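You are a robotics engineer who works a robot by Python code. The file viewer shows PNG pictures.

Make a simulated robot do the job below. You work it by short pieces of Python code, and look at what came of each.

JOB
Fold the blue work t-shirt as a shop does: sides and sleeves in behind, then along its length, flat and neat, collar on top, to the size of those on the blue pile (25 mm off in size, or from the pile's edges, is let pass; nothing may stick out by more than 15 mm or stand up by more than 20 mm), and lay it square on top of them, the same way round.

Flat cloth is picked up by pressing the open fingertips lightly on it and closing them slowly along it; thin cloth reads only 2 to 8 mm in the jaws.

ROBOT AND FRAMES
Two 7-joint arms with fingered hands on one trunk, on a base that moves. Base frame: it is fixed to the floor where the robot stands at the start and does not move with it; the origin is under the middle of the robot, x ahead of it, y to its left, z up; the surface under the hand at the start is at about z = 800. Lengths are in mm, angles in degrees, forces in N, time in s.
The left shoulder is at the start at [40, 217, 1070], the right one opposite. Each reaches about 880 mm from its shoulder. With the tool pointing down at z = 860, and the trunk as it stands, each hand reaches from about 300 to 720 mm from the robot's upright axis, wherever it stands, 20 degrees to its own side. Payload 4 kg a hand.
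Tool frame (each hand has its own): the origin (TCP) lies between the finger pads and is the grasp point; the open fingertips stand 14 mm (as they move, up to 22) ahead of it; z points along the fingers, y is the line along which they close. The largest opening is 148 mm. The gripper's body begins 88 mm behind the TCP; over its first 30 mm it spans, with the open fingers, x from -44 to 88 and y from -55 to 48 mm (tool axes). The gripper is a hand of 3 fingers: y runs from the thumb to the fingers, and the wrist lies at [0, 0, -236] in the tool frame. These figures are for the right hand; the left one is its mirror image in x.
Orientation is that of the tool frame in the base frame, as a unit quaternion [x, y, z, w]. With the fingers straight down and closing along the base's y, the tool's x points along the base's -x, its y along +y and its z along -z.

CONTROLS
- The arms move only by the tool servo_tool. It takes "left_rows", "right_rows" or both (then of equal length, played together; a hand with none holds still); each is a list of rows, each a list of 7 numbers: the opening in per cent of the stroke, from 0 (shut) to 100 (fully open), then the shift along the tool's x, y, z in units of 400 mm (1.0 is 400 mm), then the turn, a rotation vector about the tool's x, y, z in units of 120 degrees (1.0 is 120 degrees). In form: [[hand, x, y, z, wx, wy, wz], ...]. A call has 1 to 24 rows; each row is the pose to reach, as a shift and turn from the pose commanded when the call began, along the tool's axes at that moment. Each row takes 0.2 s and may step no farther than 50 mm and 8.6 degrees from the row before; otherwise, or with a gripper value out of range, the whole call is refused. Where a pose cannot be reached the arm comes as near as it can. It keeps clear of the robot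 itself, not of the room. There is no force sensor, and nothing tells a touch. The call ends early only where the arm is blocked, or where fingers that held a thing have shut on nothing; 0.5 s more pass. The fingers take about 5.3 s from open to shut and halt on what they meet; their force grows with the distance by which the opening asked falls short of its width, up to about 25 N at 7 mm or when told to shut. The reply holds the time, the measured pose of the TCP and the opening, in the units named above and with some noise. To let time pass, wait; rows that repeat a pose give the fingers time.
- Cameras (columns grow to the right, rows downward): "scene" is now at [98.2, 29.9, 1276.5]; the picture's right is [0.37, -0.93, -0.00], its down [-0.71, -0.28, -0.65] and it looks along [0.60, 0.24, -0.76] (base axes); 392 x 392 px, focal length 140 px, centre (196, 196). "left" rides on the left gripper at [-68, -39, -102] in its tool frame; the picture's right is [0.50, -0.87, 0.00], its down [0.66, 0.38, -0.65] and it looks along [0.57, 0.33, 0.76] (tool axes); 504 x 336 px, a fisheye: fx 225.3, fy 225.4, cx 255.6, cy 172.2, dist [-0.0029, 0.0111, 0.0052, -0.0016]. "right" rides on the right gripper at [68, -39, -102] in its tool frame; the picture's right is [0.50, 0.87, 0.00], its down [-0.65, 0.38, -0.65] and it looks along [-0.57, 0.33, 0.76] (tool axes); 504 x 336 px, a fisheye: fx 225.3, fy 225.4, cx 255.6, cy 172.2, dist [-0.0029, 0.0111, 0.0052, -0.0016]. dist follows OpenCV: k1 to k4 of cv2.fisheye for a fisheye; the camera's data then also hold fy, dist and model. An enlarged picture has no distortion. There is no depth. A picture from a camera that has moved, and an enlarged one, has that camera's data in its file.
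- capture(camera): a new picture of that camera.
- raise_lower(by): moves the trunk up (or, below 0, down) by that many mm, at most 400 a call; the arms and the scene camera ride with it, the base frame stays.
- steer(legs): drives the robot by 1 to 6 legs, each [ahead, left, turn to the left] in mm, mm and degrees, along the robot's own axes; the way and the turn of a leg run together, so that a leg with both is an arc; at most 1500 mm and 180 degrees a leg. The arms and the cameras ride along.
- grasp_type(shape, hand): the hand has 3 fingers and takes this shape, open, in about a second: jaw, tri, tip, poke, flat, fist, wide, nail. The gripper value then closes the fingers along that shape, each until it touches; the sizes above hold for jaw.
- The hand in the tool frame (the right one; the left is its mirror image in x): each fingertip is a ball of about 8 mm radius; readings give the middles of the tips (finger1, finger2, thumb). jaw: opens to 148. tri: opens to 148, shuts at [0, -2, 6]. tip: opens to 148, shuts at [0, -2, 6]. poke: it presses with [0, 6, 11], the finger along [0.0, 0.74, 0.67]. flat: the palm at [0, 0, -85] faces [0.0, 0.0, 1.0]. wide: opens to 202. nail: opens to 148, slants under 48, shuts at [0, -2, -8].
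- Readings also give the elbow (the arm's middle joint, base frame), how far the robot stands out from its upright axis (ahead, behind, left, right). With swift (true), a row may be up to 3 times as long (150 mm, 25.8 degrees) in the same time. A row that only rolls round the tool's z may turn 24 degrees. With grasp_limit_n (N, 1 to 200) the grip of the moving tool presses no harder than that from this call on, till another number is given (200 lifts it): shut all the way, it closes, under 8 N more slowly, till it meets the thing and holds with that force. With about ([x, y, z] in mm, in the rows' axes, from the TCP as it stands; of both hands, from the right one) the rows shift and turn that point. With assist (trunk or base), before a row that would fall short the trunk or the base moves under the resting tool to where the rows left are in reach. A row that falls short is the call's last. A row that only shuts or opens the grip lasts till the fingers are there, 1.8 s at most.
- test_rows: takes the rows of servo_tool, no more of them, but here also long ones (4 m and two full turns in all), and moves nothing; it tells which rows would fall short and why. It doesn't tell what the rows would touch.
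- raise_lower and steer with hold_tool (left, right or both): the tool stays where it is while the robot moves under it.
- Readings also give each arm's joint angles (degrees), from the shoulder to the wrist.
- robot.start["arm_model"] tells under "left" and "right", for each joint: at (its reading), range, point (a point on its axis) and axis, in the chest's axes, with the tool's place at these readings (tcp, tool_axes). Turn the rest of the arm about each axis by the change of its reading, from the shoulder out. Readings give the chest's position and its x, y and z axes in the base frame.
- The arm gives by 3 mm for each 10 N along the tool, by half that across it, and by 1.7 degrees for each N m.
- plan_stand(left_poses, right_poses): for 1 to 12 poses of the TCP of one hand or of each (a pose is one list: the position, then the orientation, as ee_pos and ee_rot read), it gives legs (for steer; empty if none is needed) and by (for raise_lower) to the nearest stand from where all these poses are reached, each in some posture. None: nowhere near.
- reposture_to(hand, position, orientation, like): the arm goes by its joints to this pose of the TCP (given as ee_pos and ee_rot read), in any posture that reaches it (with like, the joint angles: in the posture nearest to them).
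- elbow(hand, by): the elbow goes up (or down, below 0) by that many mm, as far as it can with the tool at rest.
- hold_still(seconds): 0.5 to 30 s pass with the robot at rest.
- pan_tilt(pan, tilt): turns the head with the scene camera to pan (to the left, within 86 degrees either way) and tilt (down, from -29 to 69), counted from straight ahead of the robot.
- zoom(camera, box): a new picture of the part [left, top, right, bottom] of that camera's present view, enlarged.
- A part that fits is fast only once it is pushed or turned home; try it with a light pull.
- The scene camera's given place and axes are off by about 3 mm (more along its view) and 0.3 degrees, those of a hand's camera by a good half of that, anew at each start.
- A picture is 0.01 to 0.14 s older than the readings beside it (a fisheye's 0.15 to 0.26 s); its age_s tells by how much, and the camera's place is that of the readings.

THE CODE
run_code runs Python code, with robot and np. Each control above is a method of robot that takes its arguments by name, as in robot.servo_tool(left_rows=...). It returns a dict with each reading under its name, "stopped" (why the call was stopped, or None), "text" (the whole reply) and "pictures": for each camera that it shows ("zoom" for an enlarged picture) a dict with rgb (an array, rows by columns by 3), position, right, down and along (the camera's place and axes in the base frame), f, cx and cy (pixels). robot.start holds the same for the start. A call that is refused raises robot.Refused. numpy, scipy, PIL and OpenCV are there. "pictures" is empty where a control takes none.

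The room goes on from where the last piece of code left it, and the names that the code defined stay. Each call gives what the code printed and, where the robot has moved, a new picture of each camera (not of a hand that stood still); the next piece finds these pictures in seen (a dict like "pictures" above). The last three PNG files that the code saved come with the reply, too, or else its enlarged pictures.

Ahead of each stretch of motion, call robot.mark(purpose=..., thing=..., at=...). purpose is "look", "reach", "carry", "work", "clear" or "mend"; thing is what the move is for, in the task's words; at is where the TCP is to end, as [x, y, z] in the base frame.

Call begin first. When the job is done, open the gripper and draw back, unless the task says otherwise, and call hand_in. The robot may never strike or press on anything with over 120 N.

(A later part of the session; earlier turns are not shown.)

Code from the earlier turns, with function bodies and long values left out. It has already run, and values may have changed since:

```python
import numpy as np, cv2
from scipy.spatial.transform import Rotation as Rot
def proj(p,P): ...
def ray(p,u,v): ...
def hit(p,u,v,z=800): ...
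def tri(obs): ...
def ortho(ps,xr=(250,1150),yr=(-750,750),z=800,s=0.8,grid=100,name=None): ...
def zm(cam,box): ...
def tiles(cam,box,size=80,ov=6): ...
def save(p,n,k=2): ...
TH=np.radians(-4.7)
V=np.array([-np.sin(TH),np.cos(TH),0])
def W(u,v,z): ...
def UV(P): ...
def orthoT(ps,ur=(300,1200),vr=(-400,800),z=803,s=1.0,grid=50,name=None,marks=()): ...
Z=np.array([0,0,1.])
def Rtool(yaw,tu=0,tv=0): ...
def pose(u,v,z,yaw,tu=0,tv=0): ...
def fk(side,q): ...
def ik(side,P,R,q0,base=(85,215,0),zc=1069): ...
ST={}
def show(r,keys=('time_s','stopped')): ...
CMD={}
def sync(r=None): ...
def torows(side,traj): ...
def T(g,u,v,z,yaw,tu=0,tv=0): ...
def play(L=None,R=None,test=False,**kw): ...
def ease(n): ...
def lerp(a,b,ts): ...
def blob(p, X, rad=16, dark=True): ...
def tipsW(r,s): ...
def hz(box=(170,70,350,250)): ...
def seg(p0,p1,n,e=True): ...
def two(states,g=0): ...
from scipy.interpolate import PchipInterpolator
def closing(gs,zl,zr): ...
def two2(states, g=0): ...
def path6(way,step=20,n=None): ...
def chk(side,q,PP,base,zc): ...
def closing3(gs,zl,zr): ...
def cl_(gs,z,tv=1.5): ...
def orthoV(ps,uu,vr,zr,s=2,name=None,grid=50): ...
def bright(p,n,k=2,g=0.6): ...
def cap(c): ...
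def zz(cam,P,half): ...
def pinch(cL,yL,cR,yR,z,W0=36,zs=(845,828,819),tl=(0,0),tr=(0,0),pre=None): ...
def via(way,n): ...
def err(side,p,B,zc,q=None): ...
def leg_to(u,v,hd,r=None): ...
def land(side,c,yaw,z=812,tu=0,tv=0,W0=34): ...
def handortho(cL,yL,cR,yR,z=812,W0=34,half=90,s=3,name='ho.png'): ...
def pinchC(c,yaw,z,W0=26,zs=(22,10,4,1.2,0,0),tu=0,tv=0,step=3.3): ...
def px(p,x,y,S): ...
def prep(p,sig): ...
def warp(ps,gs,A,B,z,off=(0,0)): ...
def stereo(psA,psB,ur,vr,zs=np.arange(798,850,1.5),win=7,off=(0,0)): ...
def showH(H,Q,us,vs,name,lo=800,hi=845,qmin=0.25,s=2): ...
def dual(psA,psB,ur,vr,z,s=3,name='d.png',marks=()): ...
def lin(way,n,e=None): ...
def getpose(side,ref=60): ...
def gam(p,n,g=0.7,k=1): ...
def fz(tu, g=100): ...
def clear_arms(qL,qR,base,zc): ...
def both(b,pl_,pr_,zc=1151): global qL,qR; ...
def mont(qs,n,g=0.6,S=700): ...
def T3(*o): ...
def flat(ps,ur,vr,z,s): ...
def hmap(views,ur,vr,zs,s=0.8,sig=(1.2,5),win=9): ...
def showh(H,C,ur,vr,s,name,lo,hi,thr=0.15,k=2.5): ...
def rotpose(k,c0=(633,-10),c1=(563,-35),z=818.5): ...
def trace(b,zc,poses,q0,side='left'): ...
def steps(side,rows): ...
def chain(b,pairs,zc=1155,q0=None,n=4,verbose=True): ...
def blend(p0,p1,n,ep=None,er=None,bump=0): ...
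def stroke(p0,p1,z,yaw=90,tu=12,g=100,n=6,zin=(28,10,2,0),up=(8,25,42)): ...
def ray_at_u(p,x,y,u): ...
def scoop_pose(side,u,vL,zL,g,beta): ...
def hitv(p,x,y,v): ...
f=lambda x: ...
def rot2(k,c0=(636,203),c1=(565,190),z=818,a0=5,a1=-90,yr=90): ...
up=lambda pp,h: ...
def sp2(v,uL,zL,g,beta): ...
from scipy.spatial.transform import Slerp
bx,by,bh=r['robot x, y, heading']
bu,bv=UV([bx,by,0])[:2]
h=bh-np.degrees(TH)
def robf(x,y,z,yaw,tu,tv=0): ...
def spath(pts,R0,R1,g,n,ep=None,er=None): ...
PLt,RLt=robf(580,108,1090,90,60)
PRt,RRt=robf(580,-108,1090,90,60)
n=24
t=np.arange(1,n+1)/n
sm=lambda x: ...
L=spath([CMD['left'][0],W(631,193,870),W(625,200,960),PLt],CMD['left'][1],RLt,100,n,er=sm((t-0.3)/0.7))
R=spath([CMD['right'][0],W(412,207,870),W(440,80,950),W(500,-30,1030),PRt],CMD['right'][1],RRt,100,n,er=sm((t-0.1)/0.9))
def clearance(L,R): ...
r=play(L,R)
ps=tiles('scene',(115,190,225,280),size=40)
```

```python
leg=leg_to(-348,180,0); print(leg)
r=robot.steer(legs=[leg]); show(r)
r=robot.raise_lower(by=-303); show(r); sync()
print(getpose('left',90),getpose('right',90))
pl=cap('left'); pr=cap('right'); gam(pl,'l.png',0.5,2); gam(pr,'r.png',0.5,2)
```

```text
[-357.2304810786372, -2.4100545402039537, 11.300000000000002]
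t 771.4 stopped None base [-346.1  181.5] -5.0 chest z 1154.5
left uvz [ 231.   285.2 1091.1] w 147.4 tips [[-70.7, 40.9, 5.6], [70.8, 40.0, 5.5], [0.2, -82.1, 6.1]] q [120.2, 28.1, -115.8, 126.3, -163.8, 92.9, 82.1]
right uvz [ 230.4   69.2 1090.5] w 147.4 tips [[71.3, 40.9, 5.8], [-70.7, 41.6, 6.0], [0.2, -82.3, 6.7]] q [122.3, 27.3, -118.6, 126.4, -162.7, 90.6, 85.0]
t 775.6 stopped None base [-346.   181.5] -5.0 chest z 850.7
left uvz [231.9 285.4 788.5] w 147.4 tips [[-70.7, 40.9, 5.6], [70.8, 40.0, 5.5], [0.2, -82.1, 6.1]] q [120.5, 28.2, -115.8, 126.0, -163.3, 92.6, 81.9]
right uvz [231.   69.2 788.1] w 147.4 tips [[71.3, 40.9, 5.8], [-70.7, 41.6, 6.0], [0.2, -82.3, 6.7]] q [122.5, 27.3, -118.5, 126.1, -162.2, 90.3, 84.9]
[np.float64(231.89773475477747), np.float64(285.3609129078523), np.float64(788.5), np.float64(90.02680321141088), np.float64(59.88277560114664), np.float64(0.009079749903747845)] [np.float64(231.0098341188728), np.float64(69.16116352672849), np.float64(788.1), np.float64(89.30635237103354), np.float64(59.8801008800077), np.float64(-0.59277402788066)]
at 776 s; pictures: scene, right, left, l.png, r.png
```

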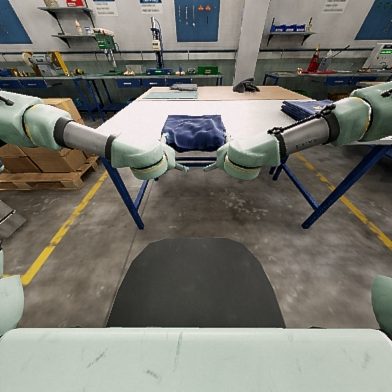

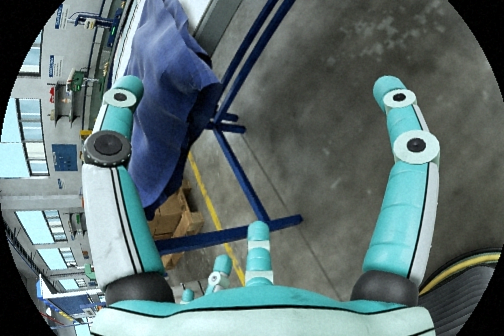

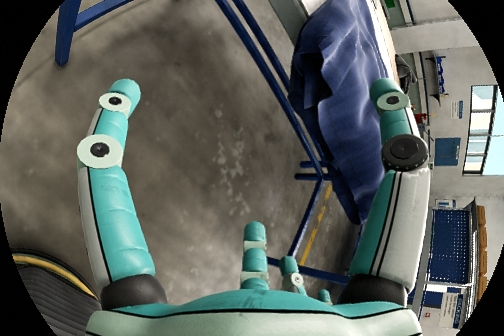

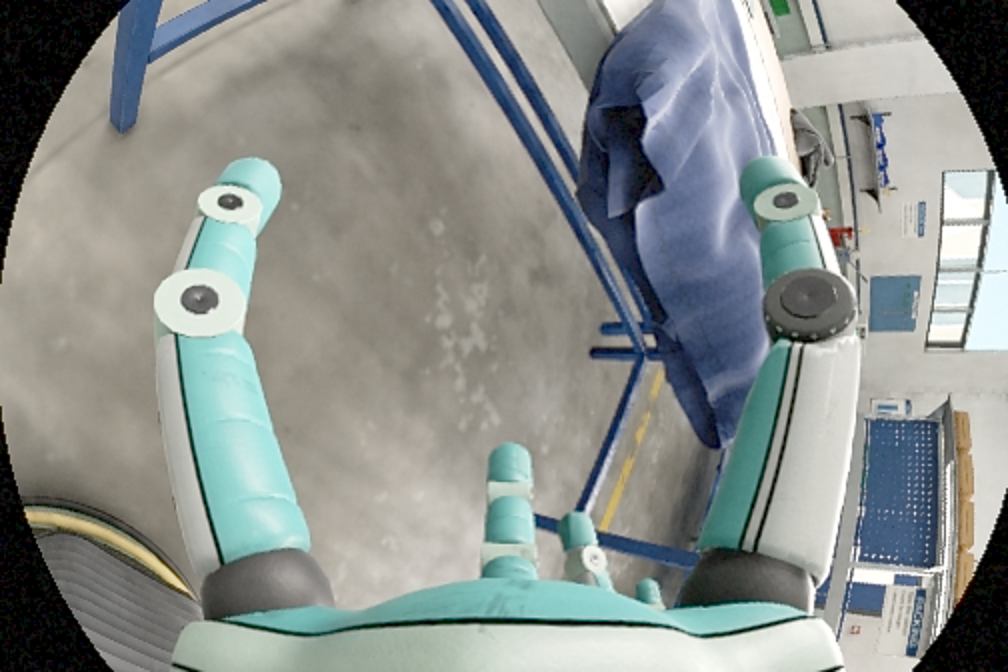

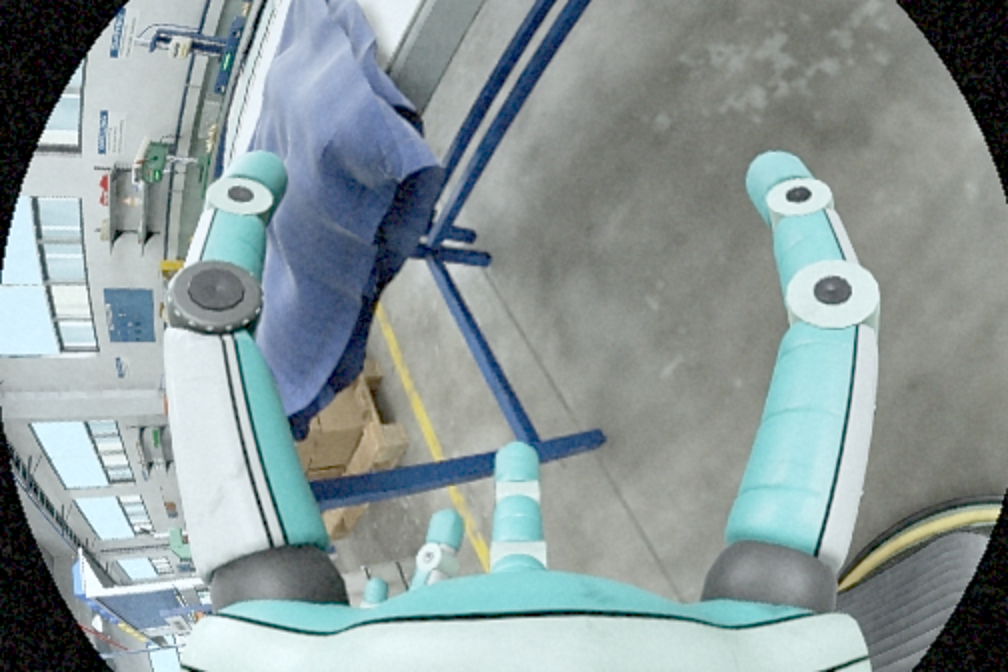

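```python
s1=zm('scene',[160,112,230,182]); gam(s1,'s.png',0.5,2)
l1=zm('left',[255,10,415,170]); r1=zm('right',[100,0,270,170]); mont([l1,r1],'a.png',0.45,700)
def orthoU(ps,u,vr,zr,s,name):
    vs=np.arange(vr[1],vr[0],-1/s); zs=np.arange(zr[1],zr[0],-1/s); VV,ZZ=np.meshgrid(vs,zs)
    P=W(u,0,0)[None,None]+VV[...,None]*V[None,None]+ZZ[...,None]*Z[None,None]
    img=np.zeros(VV.shape+(3,),np.uint8)
    for p in ps:
        q=proj(p,P).astype(np.float32); m=(q[...,0]>1)&(q[...,1]>1)&(q[...,0]<p['rgb'].shape[1]-2)&(q[...,1]<p['rgb'].shape[0]-2)
        w=cv2.remap(p['rgb'],q[...,0],q[...,1],cv2.INTER_LINEAR); img[m]=w[m]
    img=(255*(img/255.)**0.5).astype(np.uint8).copy()
    for v in range(int(np.ceil(vr[0]/20)*20),vr[1],20):
        x=int((vr[1]-v)*s); cv2.line(img,(x,0),(x,8),(255,0,0),1); cv2.putText(img,str(v),(x-10,20),0,0.35,(255,60,0),1)
    for z in range(int(np.ceil(zr[0]/20)*20),zr[1],20):
        y=int((zr[1]-z)*s); cv2.line(img,(0,y),(img.shape[1],y),(255,80,80),1); cv2.putText(img,str(z),(2,y-2),0,0.35,(255,60,0),1)
    from PIL import Image; Image.fromarray(img).save(name)
import cv2
orthoU(tiles('scene',(160,125,230,165),size=30),355,(0,360),(700,880),3.4,'u.png')
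print(UV(s1['position']))
```

```text
[-242.   179.1 1064.1]
at 776 s; pictures: s.png, a.png, u.png
```

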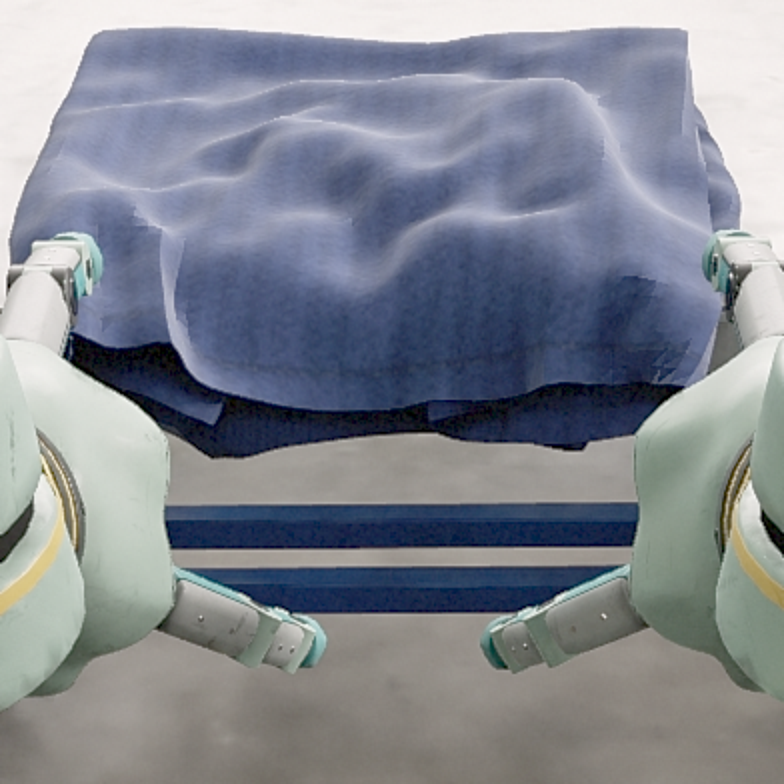

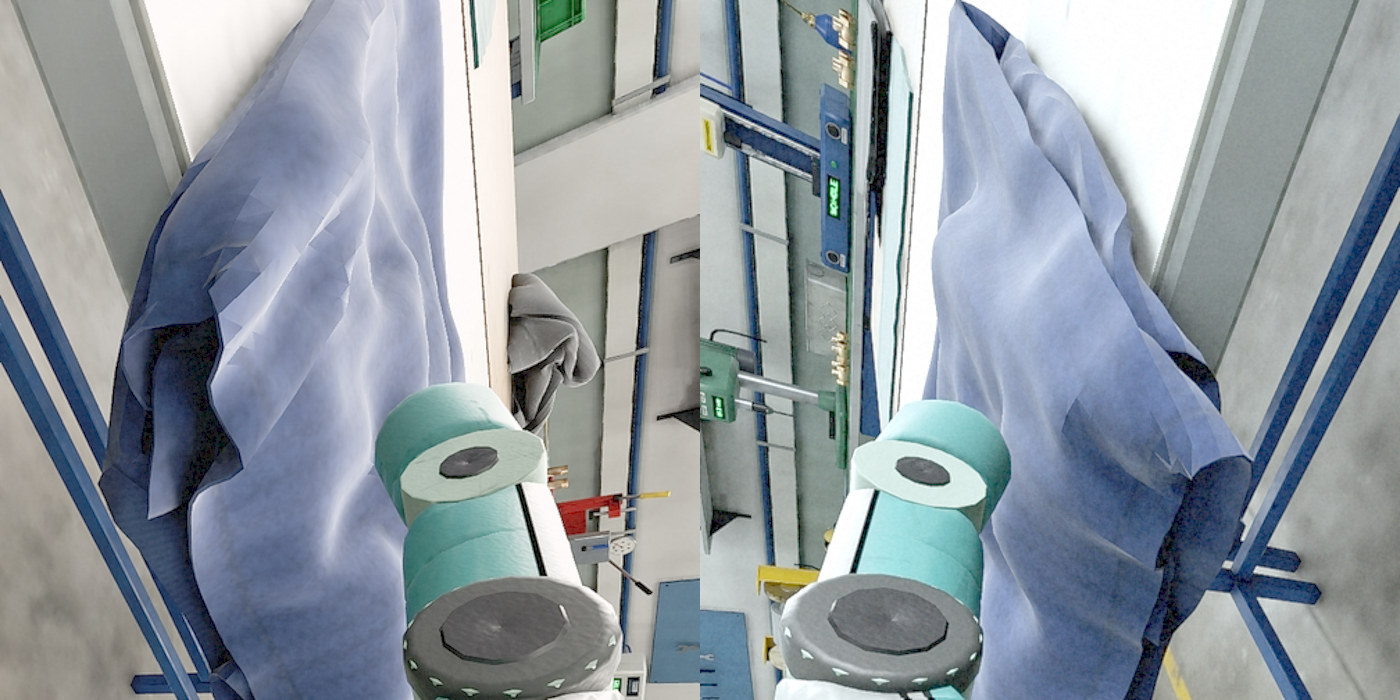

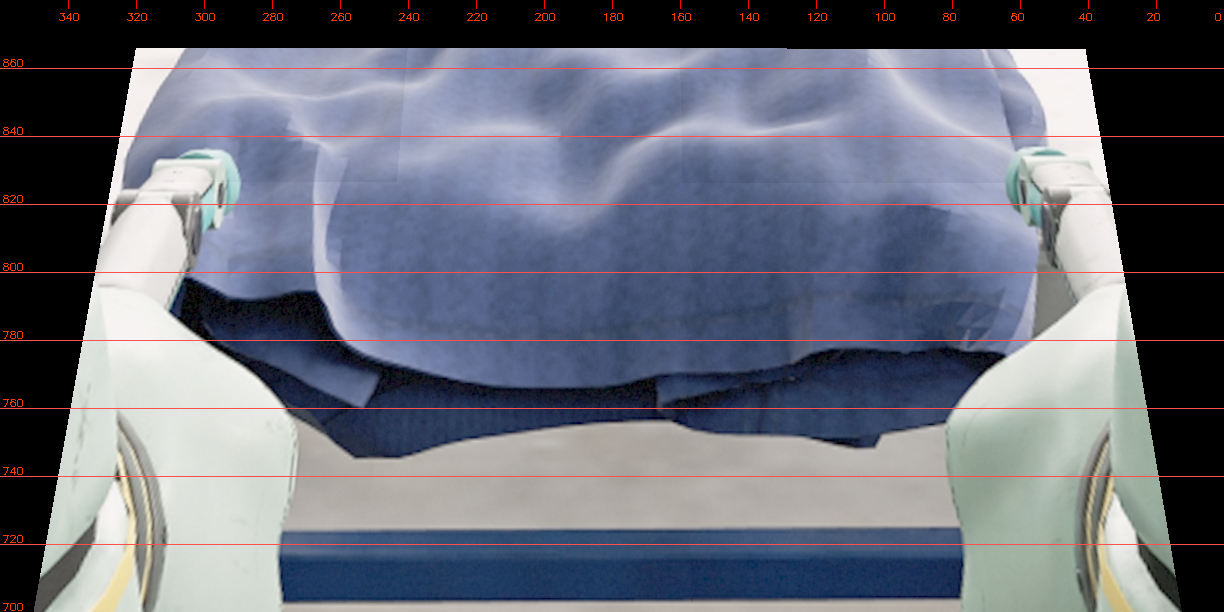

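```python
for nm,obs in [('L tip',[px(s1,213,457,784),px(l1,100,480,700)]),('L flap',[px(s1,218,423,784),px(l1,150,518,700)]),('R flap in',[px(s1,430,421,784),px(r1,440,640,700)]),('R tip',[px(s1,585,450,784),px(r1,515,588,700)]),('L hem',[px(s1,168,343,784),px(l1,243,468,700)])]:
    P,e=tri(obs); print(nm,UV(P).round(0),e)
def hitu(p,x,y,u):
    o=UV(np.asarray(p['position'])); d=UV(np.asarray(p['position'])+100*ray(p,x,y))-o; return o+d*(u-o[0])/d[0]
print('edge top',UV(hit(*px(l1,140,0,700),800)).round(1),UV(hit(*px(l1,190,160,700),800)).round(1),UV(hit(*px(r1,530,0,700),800)).round(1),UV(hit(*px(r1,452,275,700),800)).round(1))
print('edge bottom',hitu(*px(l1,15,0,700),377).round(1),hitu(*px(l1,130,305,700),377).round(1),hitu(*px(r1,650,0,700),377).round(1),hitu(*px(r1,518,365,700),377).round(1))
print('R corner',[hitu(*px(r1,553,465,700),u).round(0) for u in (320,335,350)])
```

```text
L tip [360. 256. 743.] [array([-0.2,  0.7]), array([ 1.1, -0.4])]
L flap [337. 249. 769.] [array([-0.1,  0.9]), array([ 1.5, -0.6])]
R flap in [343. 166. 771.] [array([-0.2, -4.3]), array([5.4, 1.9])]
R tip [308. 108. 775.] [array([-0.2, -1.6]), array([2.4, 0.7])]
L hem [327. 264. 807.] [array([-0. ,  0.1]), array([ 0.4, -0.2])]
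edge top [370.7 360.8 800. ] [372.2 328.2 800. ] [373.7 -18.  800. ] [372.7  44.  800. ]
edge bottom [377.  377.3 769.5] [377.  301.8 768.8] [377.  -35.1 770.3] [377.   61.5 768.7]
R corner [array([320.,  68., 775.]), array([335.,  75., 766.]), array([350.,  81., 756.])]
at 776 s; pictures: none, as the robot has not moved
```

```python
beta=62
path=[(250,742,100),(290,735,100),(325,732,100),(355,731,100),(373,731,100),(379,734,98),(379,741,95),(377,750,92),(371,757,88),(365,763,84),(364,766,80),(364,768,76),(364,770,72),(364,772,68),(364,774,64),(364,777,60),(364,779,56),(364,781,52),(364,783,48),(364,786,44)]
L=[T(*sp2(286,*x,beta)[0]) for x in path]; R=[T(*sp2(74,*x,beta)[0]) for x in path]
print([sp2(74,*x,beta)[1].round(0) for x in path]); print(steps('left',L),steps('right',R)); play(L,R,test=True)
```

```text
[array([308., 851.]), array([348., 844.]), array([383., 841.]), array([413., 840.]), array([431., 840.]), array([436., 841.]), array([434., 845.]), array([431., 851.]), array([422., 854.]), array([414., 856.]), array([411., 855.]), array([409., 853.]), array([407., 851.]), array([405., 849.]), array([403., 847.]), array([401., 846.]), array([399., 844.]), array([397., 843.]), array([395., 841.]), array([393., 840.])]
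[40.6  2.1] [40.6  2.1]
every row is in reach
left fingertips at the last pose, as now bent (base frame): [[383.0, 327.0, 767.0], [371.0, 185.0, 768.0], [434.0, 251.0, 876.0]]
right fingertips at the last pose, as now bent (base frame): [[354.0, -26.0, 767.0], [366.0, 115.0, 767.0], [417.0, 40.0, 876.0]]
at 776 s; pictures: scene
```

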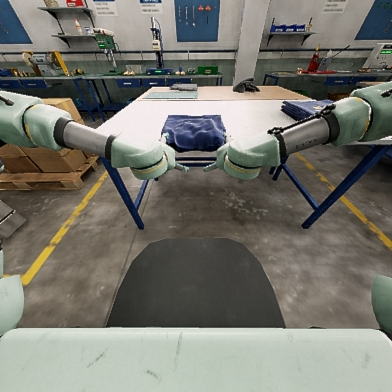

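```python
r=play(L,R); print(tipsW(r,'left'),tipsW(r,'right'))
import time; time.sleep(0.6)
pl=cap('left'); pr=cap('right'); gam(pl,'l.png',0.5,2); gam(pr,'r.png',0.5,2)
s1=zm('scene',[160,105,230,175]); gam(s1,'s.png',0.5,2)
```

```text
t 780.1 stopped None base [-346.1  181.4] -5.0 chest z 852.2
left uvz [368.  285.6 806. ] w 57.7 tips [[-28.1, 16.4, 3.4], [28.5, 17.0, 4.1], [0.4, -35.1, 5.8]] q [118.4, 21.8, -121.3, 95.6, -151.6, 66.2, 78.9]
right uvz [368.2  74.1 805.3] w 60.6 tips [[31.8, 18.4, 4.7], [-32.3, 18.3, 4.8], [0.1, -36.2, 5.2]] q [117.8, 21.3, -120.7, 95.2, -152.0, 66.6, 78.6]
TEXT ["left joints allow a turn about the tool's z of: [270.0, -110.0]", "right joints allow a turn about the tool's z of: [110.0, -280.0]"]
[[363.3 313.7 789.9]
 [363.6 257.1 789.1]
 [389.7 285.2 834.2]] [[363.6  42.3 786.9]
 [363.9 106.4 786.8]
 [389.8  74.  834.8]]
at 782 s; pictures: scene, right, left, l.png, r.png, s.png
```

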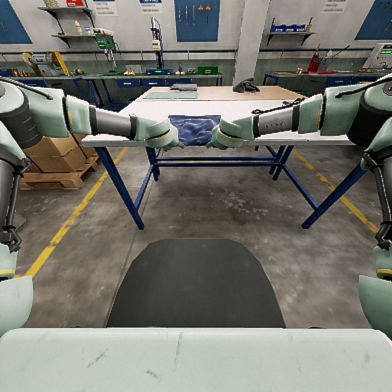

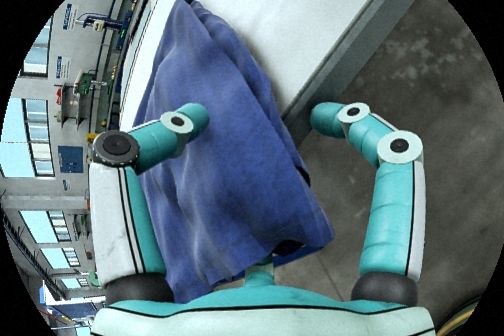

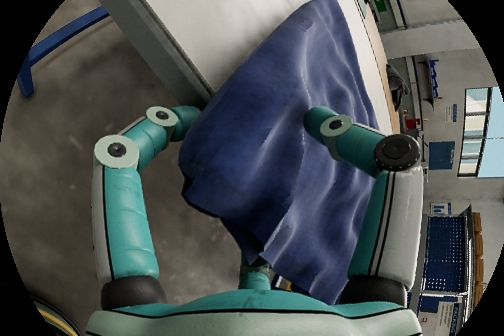

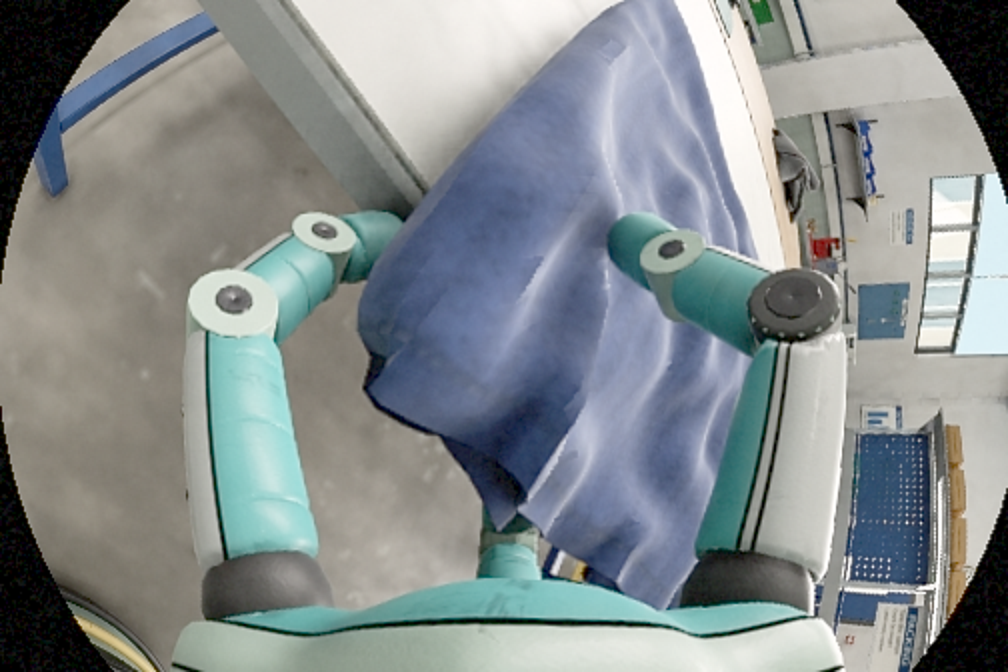

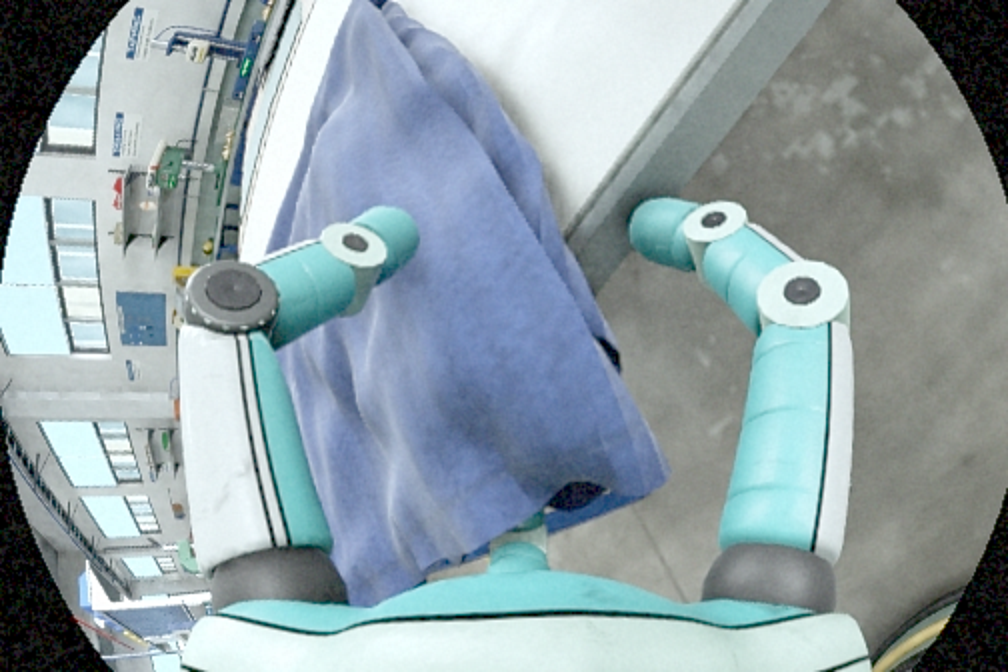

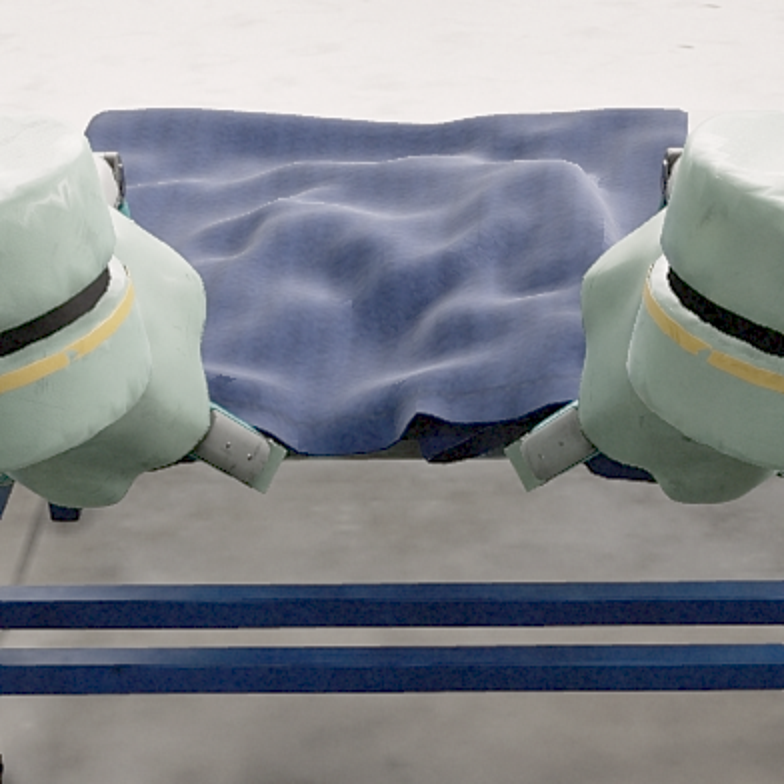

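```python
print('R side',UV(hit(pr,565/2,240/2,802)).round(0),'L side',UV(hit(pl,428/2,188/2,802)).round(0))
for z in (775,785,795): print(z,'R shoulder',UV(hit(pr,620/2,365/2,z)).round(0),'L shoulder',UV(hit(pl,362/2,335/2,z)).round(0),'R hem',UV(hit(pr,667/2,478/2,z)).round(0))
l1=zm('left',[150,85,290,225]); r1=zm('right',[240,90,380,230]); mont([l1,r1],'a.png',0.42,700)
```

```text
R side [373.  47. 802.] L side [375. 329. 802.]
775 R shoulder [349.  70. 775.] L shoulder [346. 306. 775.] R hem [312.  77. 775.]
785 R shoulder [344.  65. 785.] L shoulder [341. 311. 785.] R hem [310.  71. 785.]
795 R shoulder [339.  59. 795.] L shoulder [337. 315. 795.] R hem [309.  65. 795.]
at 784 s; pictures: a.png
```

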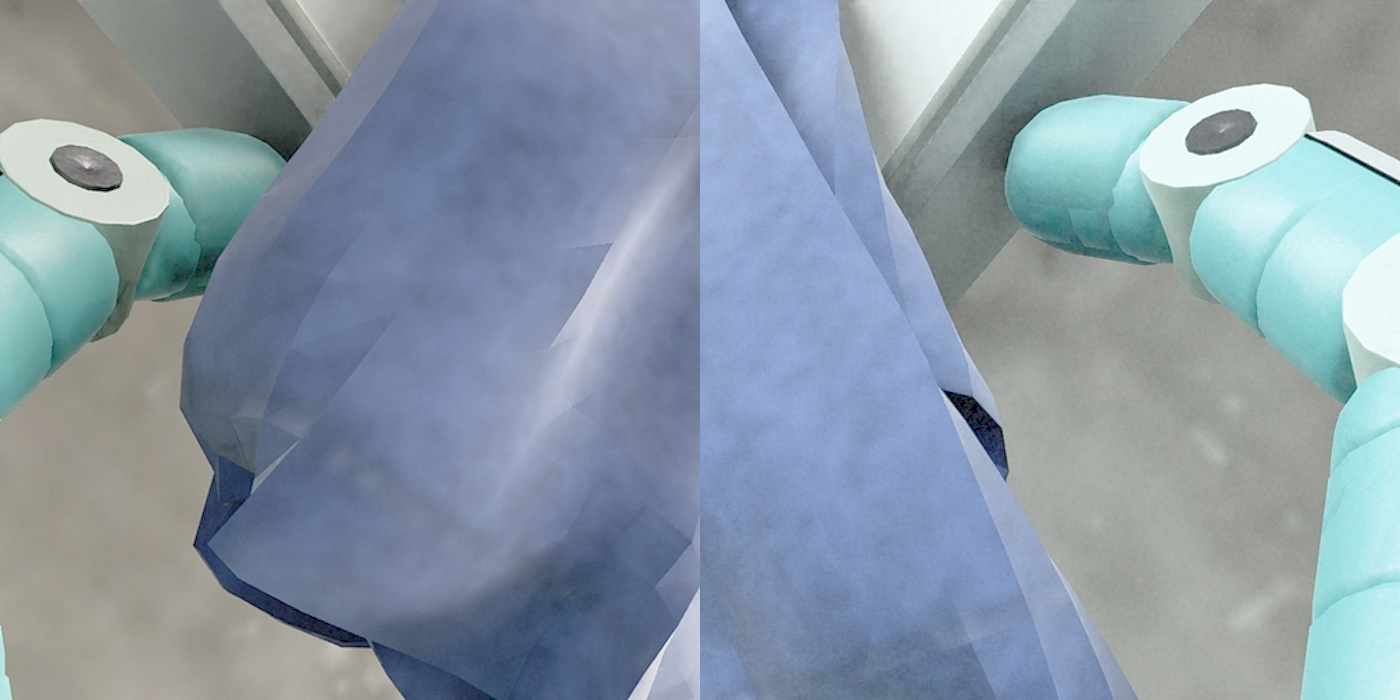

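```python
path=[(364,787,41),(364,789,37),(364,792,33),(364,796,29),(364,800,25),(365,805,21),(366,809,17),(368,813,13),(370,815,9),(371,816,5),(371,817,0),(371,817,0),(371,817,0)]
ks=np.clip(np.arange(1,len(path)+1)/4,0,1)
L=[T(*sp2(286+4*k,*x,beta)[0]) for x,k in zip(path,ks)]; R=[T(*sp2(74+8*k,*x,beta)[0]) for x,k in zip(path,ks)]
eL=sp2(290,*path[-1],beta)[0]; eR=sp2(82,*path[-1],beta)[0]; print(eL)
L+=via([eL,[0,374,290,860,90,57,0],[0,390,290,900,90,50,0]],7); R+=via([eR,[0,374,82,860,90,57,0],[0,390,82,900,90,50,0]],7)
print(steps('left',L),steps('right',R)); play(L,R,test=True)
```

```text
[0, np.float64(367.58020069399), 290, np.float64(823.348619748151), 90, 62, 0]
[14.1  2.2] [14.1  2.2]
every row is in reach
left fingertips at the last pose, as now bent (base frame): [[407.0, 292.0, 880.0], [401.0, 222.0, 880.0], [442.0, 254.0, 927.0]]
right fingertips at the last pose, as now bent (base frame): [[385.0, 15.0, 880.0], [390.0, 85.0, 880.0], [426.0, 47.0, 926.0]]
at 787 s; pictures: scene
```

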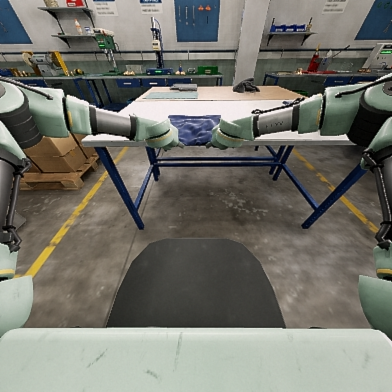

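```python
robot.mark(purpose='carry',thing='folded shirt: lift it by the collar end',at=[float(x) for x in W(390,290,900)])
r=play(L,R)
pl=cap('left'); pr=cap('right'); gam(pl,'l.png',0.5,2); gam(pr,'r.png',0.5,2)
s1=zm('scene',[160,90,230,160]); gam(s1,'s.png',0.5,2)
```

```text
t 792.9 stopped None base [-346.1  181.4] -5.0 chest z 851.7
left uvz [390.2 289.2 898.9] w 10.1 tips [[-8.4, 7.4, 4.9], [10.8, 6.9, 4.4], [-0.3, -10.1, 3.7]] q [124.7, 16.7, -116.3, 71.4, -114.2, 66.4, 42.1]
right uvz [390.7  81.4 899.2] w 15.1 tips [[5.9, 6.2, 2.8], [-7.1, 7.9, 2.1], [0.0, -11.7, 4.1]] q [123.3, 15.1, -113.8, 69.7, -115.9, 68.4, 41.2]
TEXT ["left joints allow a turn about the tool's z of: [210.0, -160.0]", "right joints allow a turn about the tool's z of: [150.0, -210.0]"]
at 794 s; pictures: scene, right, left, l.png, r.png, s.png
```

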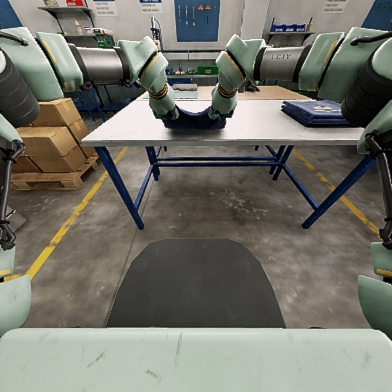

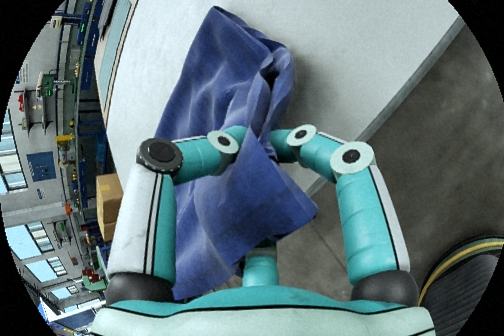

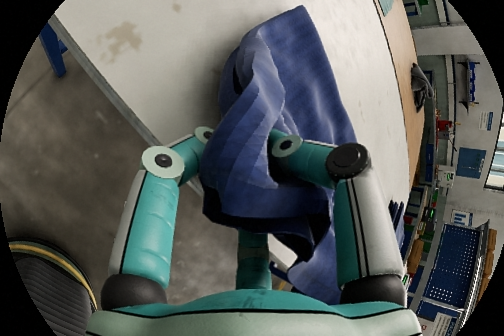

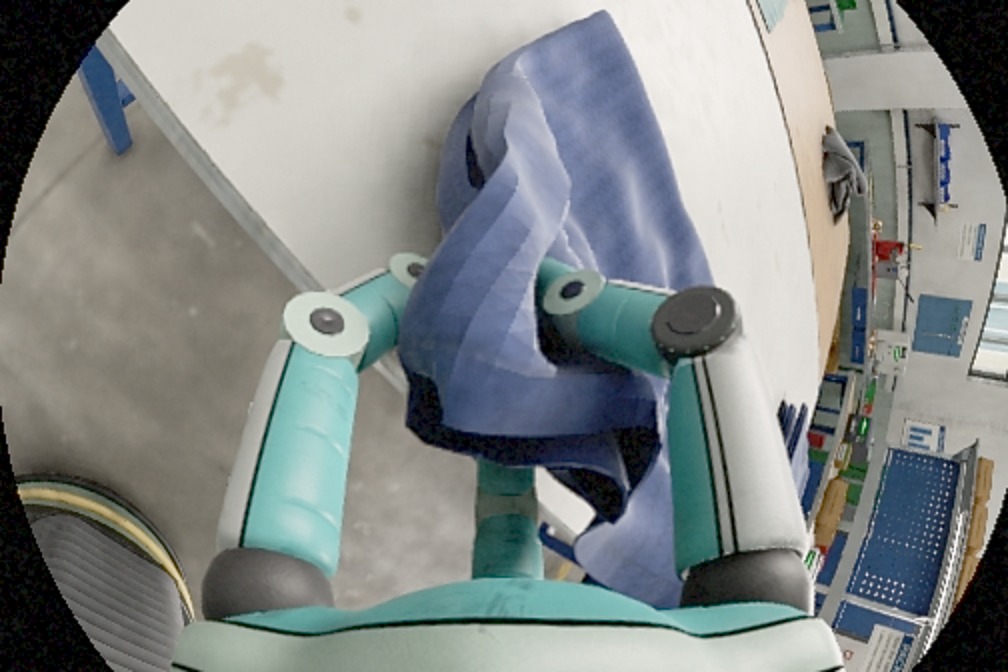

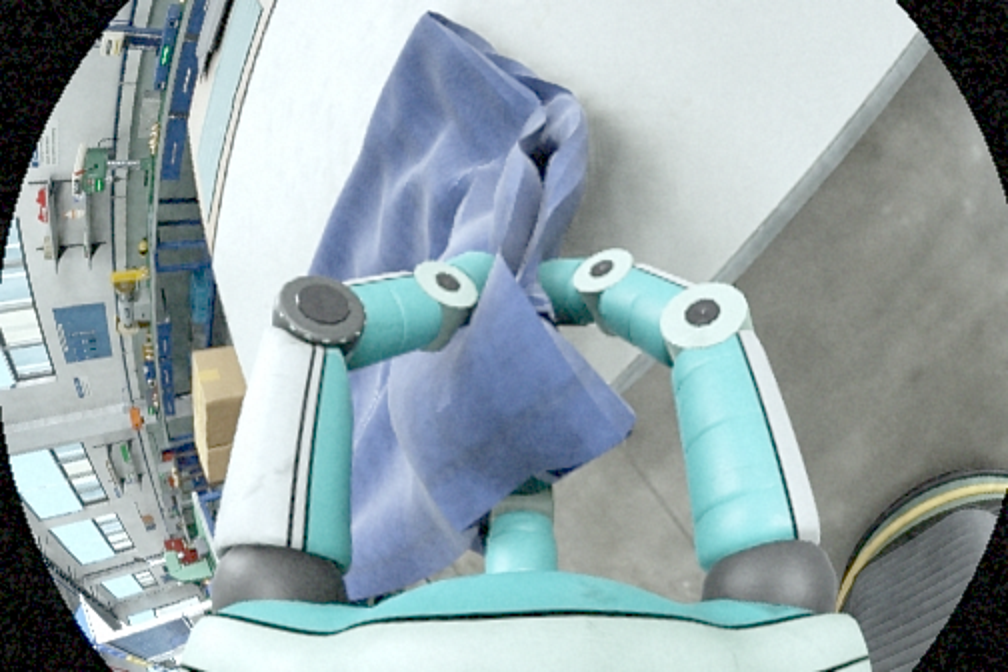

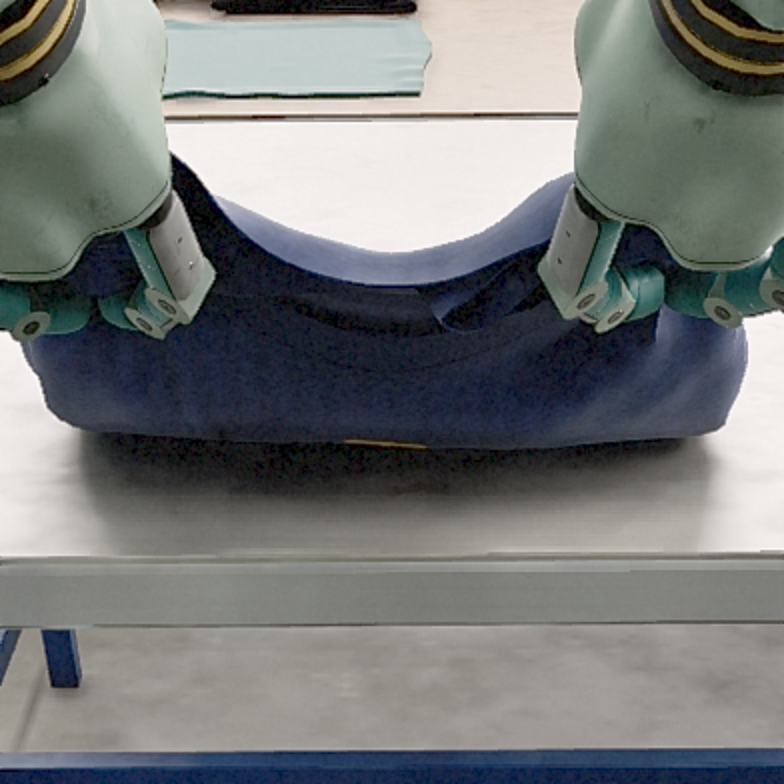

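```python
robot.mark(purpose='carry',thing='folded shirt: to the blue pile',at=[float(x) for x in W(470,-410,1190)])
L=lin([[0,390,290,900,90,50,0],[0,408,295,925,90,45,0]],3,e=ease(3)); R=lin([[0,390,82,900,90,50,0],[0,408,78,925,90,45,0]],3,e=ease(3))
r=play(L,R)
r=robot.raise_lower(by=285); show(r); sync()
time.sleep(1.0)
pl=cap('left'); pr=cap('right'); gam(pl,'l.png',0.5,2); gam(pr,'r.png',0.5,2)
s1=zm('scene',[150,85,240,175]); gam(s1,'s.png',0.5,2)
```

```text
t 795.2 stopped None base [-346.   181.5] -5.0 chest z 851.7
left uvz [408.8 294.4 924.6] w 10.1 tips [[-8.4, 7.4, 4.9], [10.8, 6.9, 4.4], [-0.3, -10.1, 3.7]] q [123.4, 11.4, -114.2, 53.1, -103.8, 72.8, 22.6]
right uvz [409.3  77.6 923.8] w 15.1 tips [[5.9, 6.2, 2.8], [-7.1, 7.9, 2.1], [0.0, -11.7, 4.1]] q [122.1, 9.4, -111.9, 51.1, -105.9, 74.3, 22.1]
TEXT ["left joints allow a turn about the tool's z of: [190.0, -150.0]", "right joints allow a turn about the tool's z of: [150.0, -190.0]"]
t 799.4 stopped None base [-346.1  181.4] -5.0 chest z 1136.7
left uvz [ 409.5  294.6 1207.9] w 10.1 tips [[-8.4, 7.4, 4.9], [10.8, 6.9, 4.4], [-0.3, -10.1, 3.7]] q [123.7, 11.6, -115.1, 54.0, -103.3, 72.0, 23.5]
right uvz [ 409.9   77.5 1208.2] w 15.1 tips [[5.9, 6.2, 2.8], [-7.1, 7.9, 2.1], [0.0, -11.7, 4.1]] q [122.9, 9.4, -113.6, 51.9, -104.4, 73.2, 23.1]
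at 800 s; pictures: scene, right, left, l.png, r.png, s.png
```

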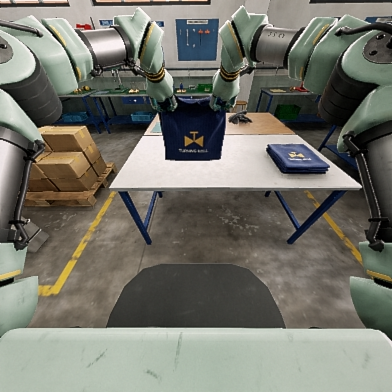

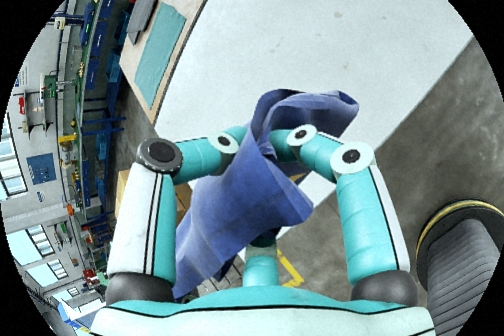

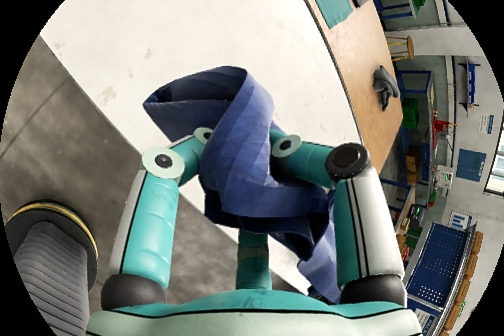

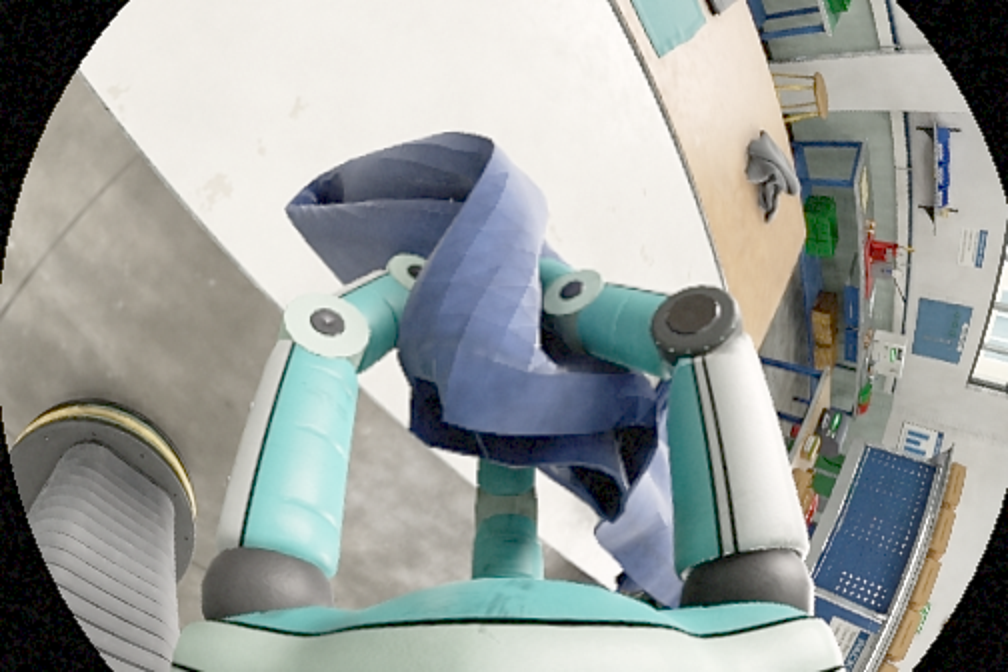

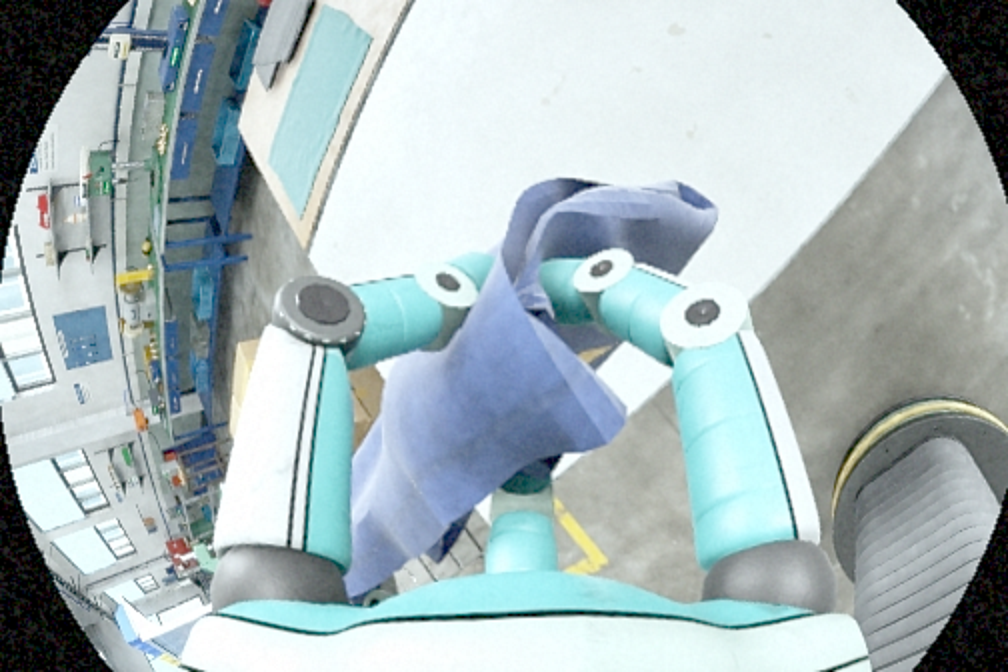

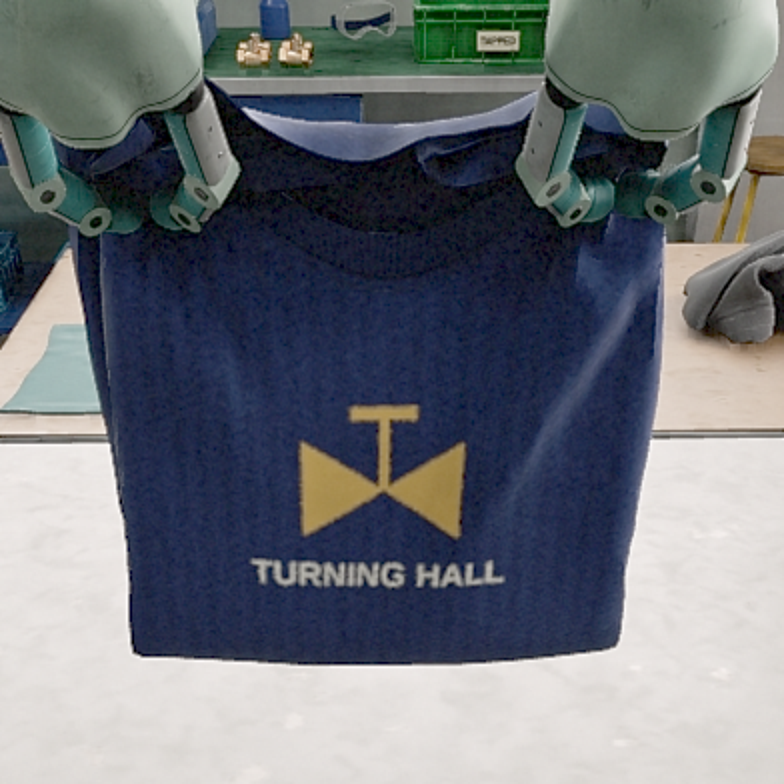

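```python
pl=cap('left'); pr=cap('right'); s1=zm('scene',[150,85,240,175]); gam(s1,'s.png',0.5,2)
for nm,obs in [('L',[px(s1,133,653,784),(pl,287/2,210/2)]),('R',[px(s1,617,645,784),(pr,716/2,212/2)])]:
    P,e=tri(obs); print(nm,UV(P).round(0),e)
orthoU(tiles('scene',(152,88,236,168),size=32),415,(0,370),(900,1290),2.6,'u.png')
```

```text
L [429. 342. 951.] [array([-0.9,  0.3]), array([0.6, 0.4])]
R [439.  41. 950.] [array([0.3, 0.1]), array([-0.2,  0.1])]
at 800 s; pictures: s.png, u.png
```

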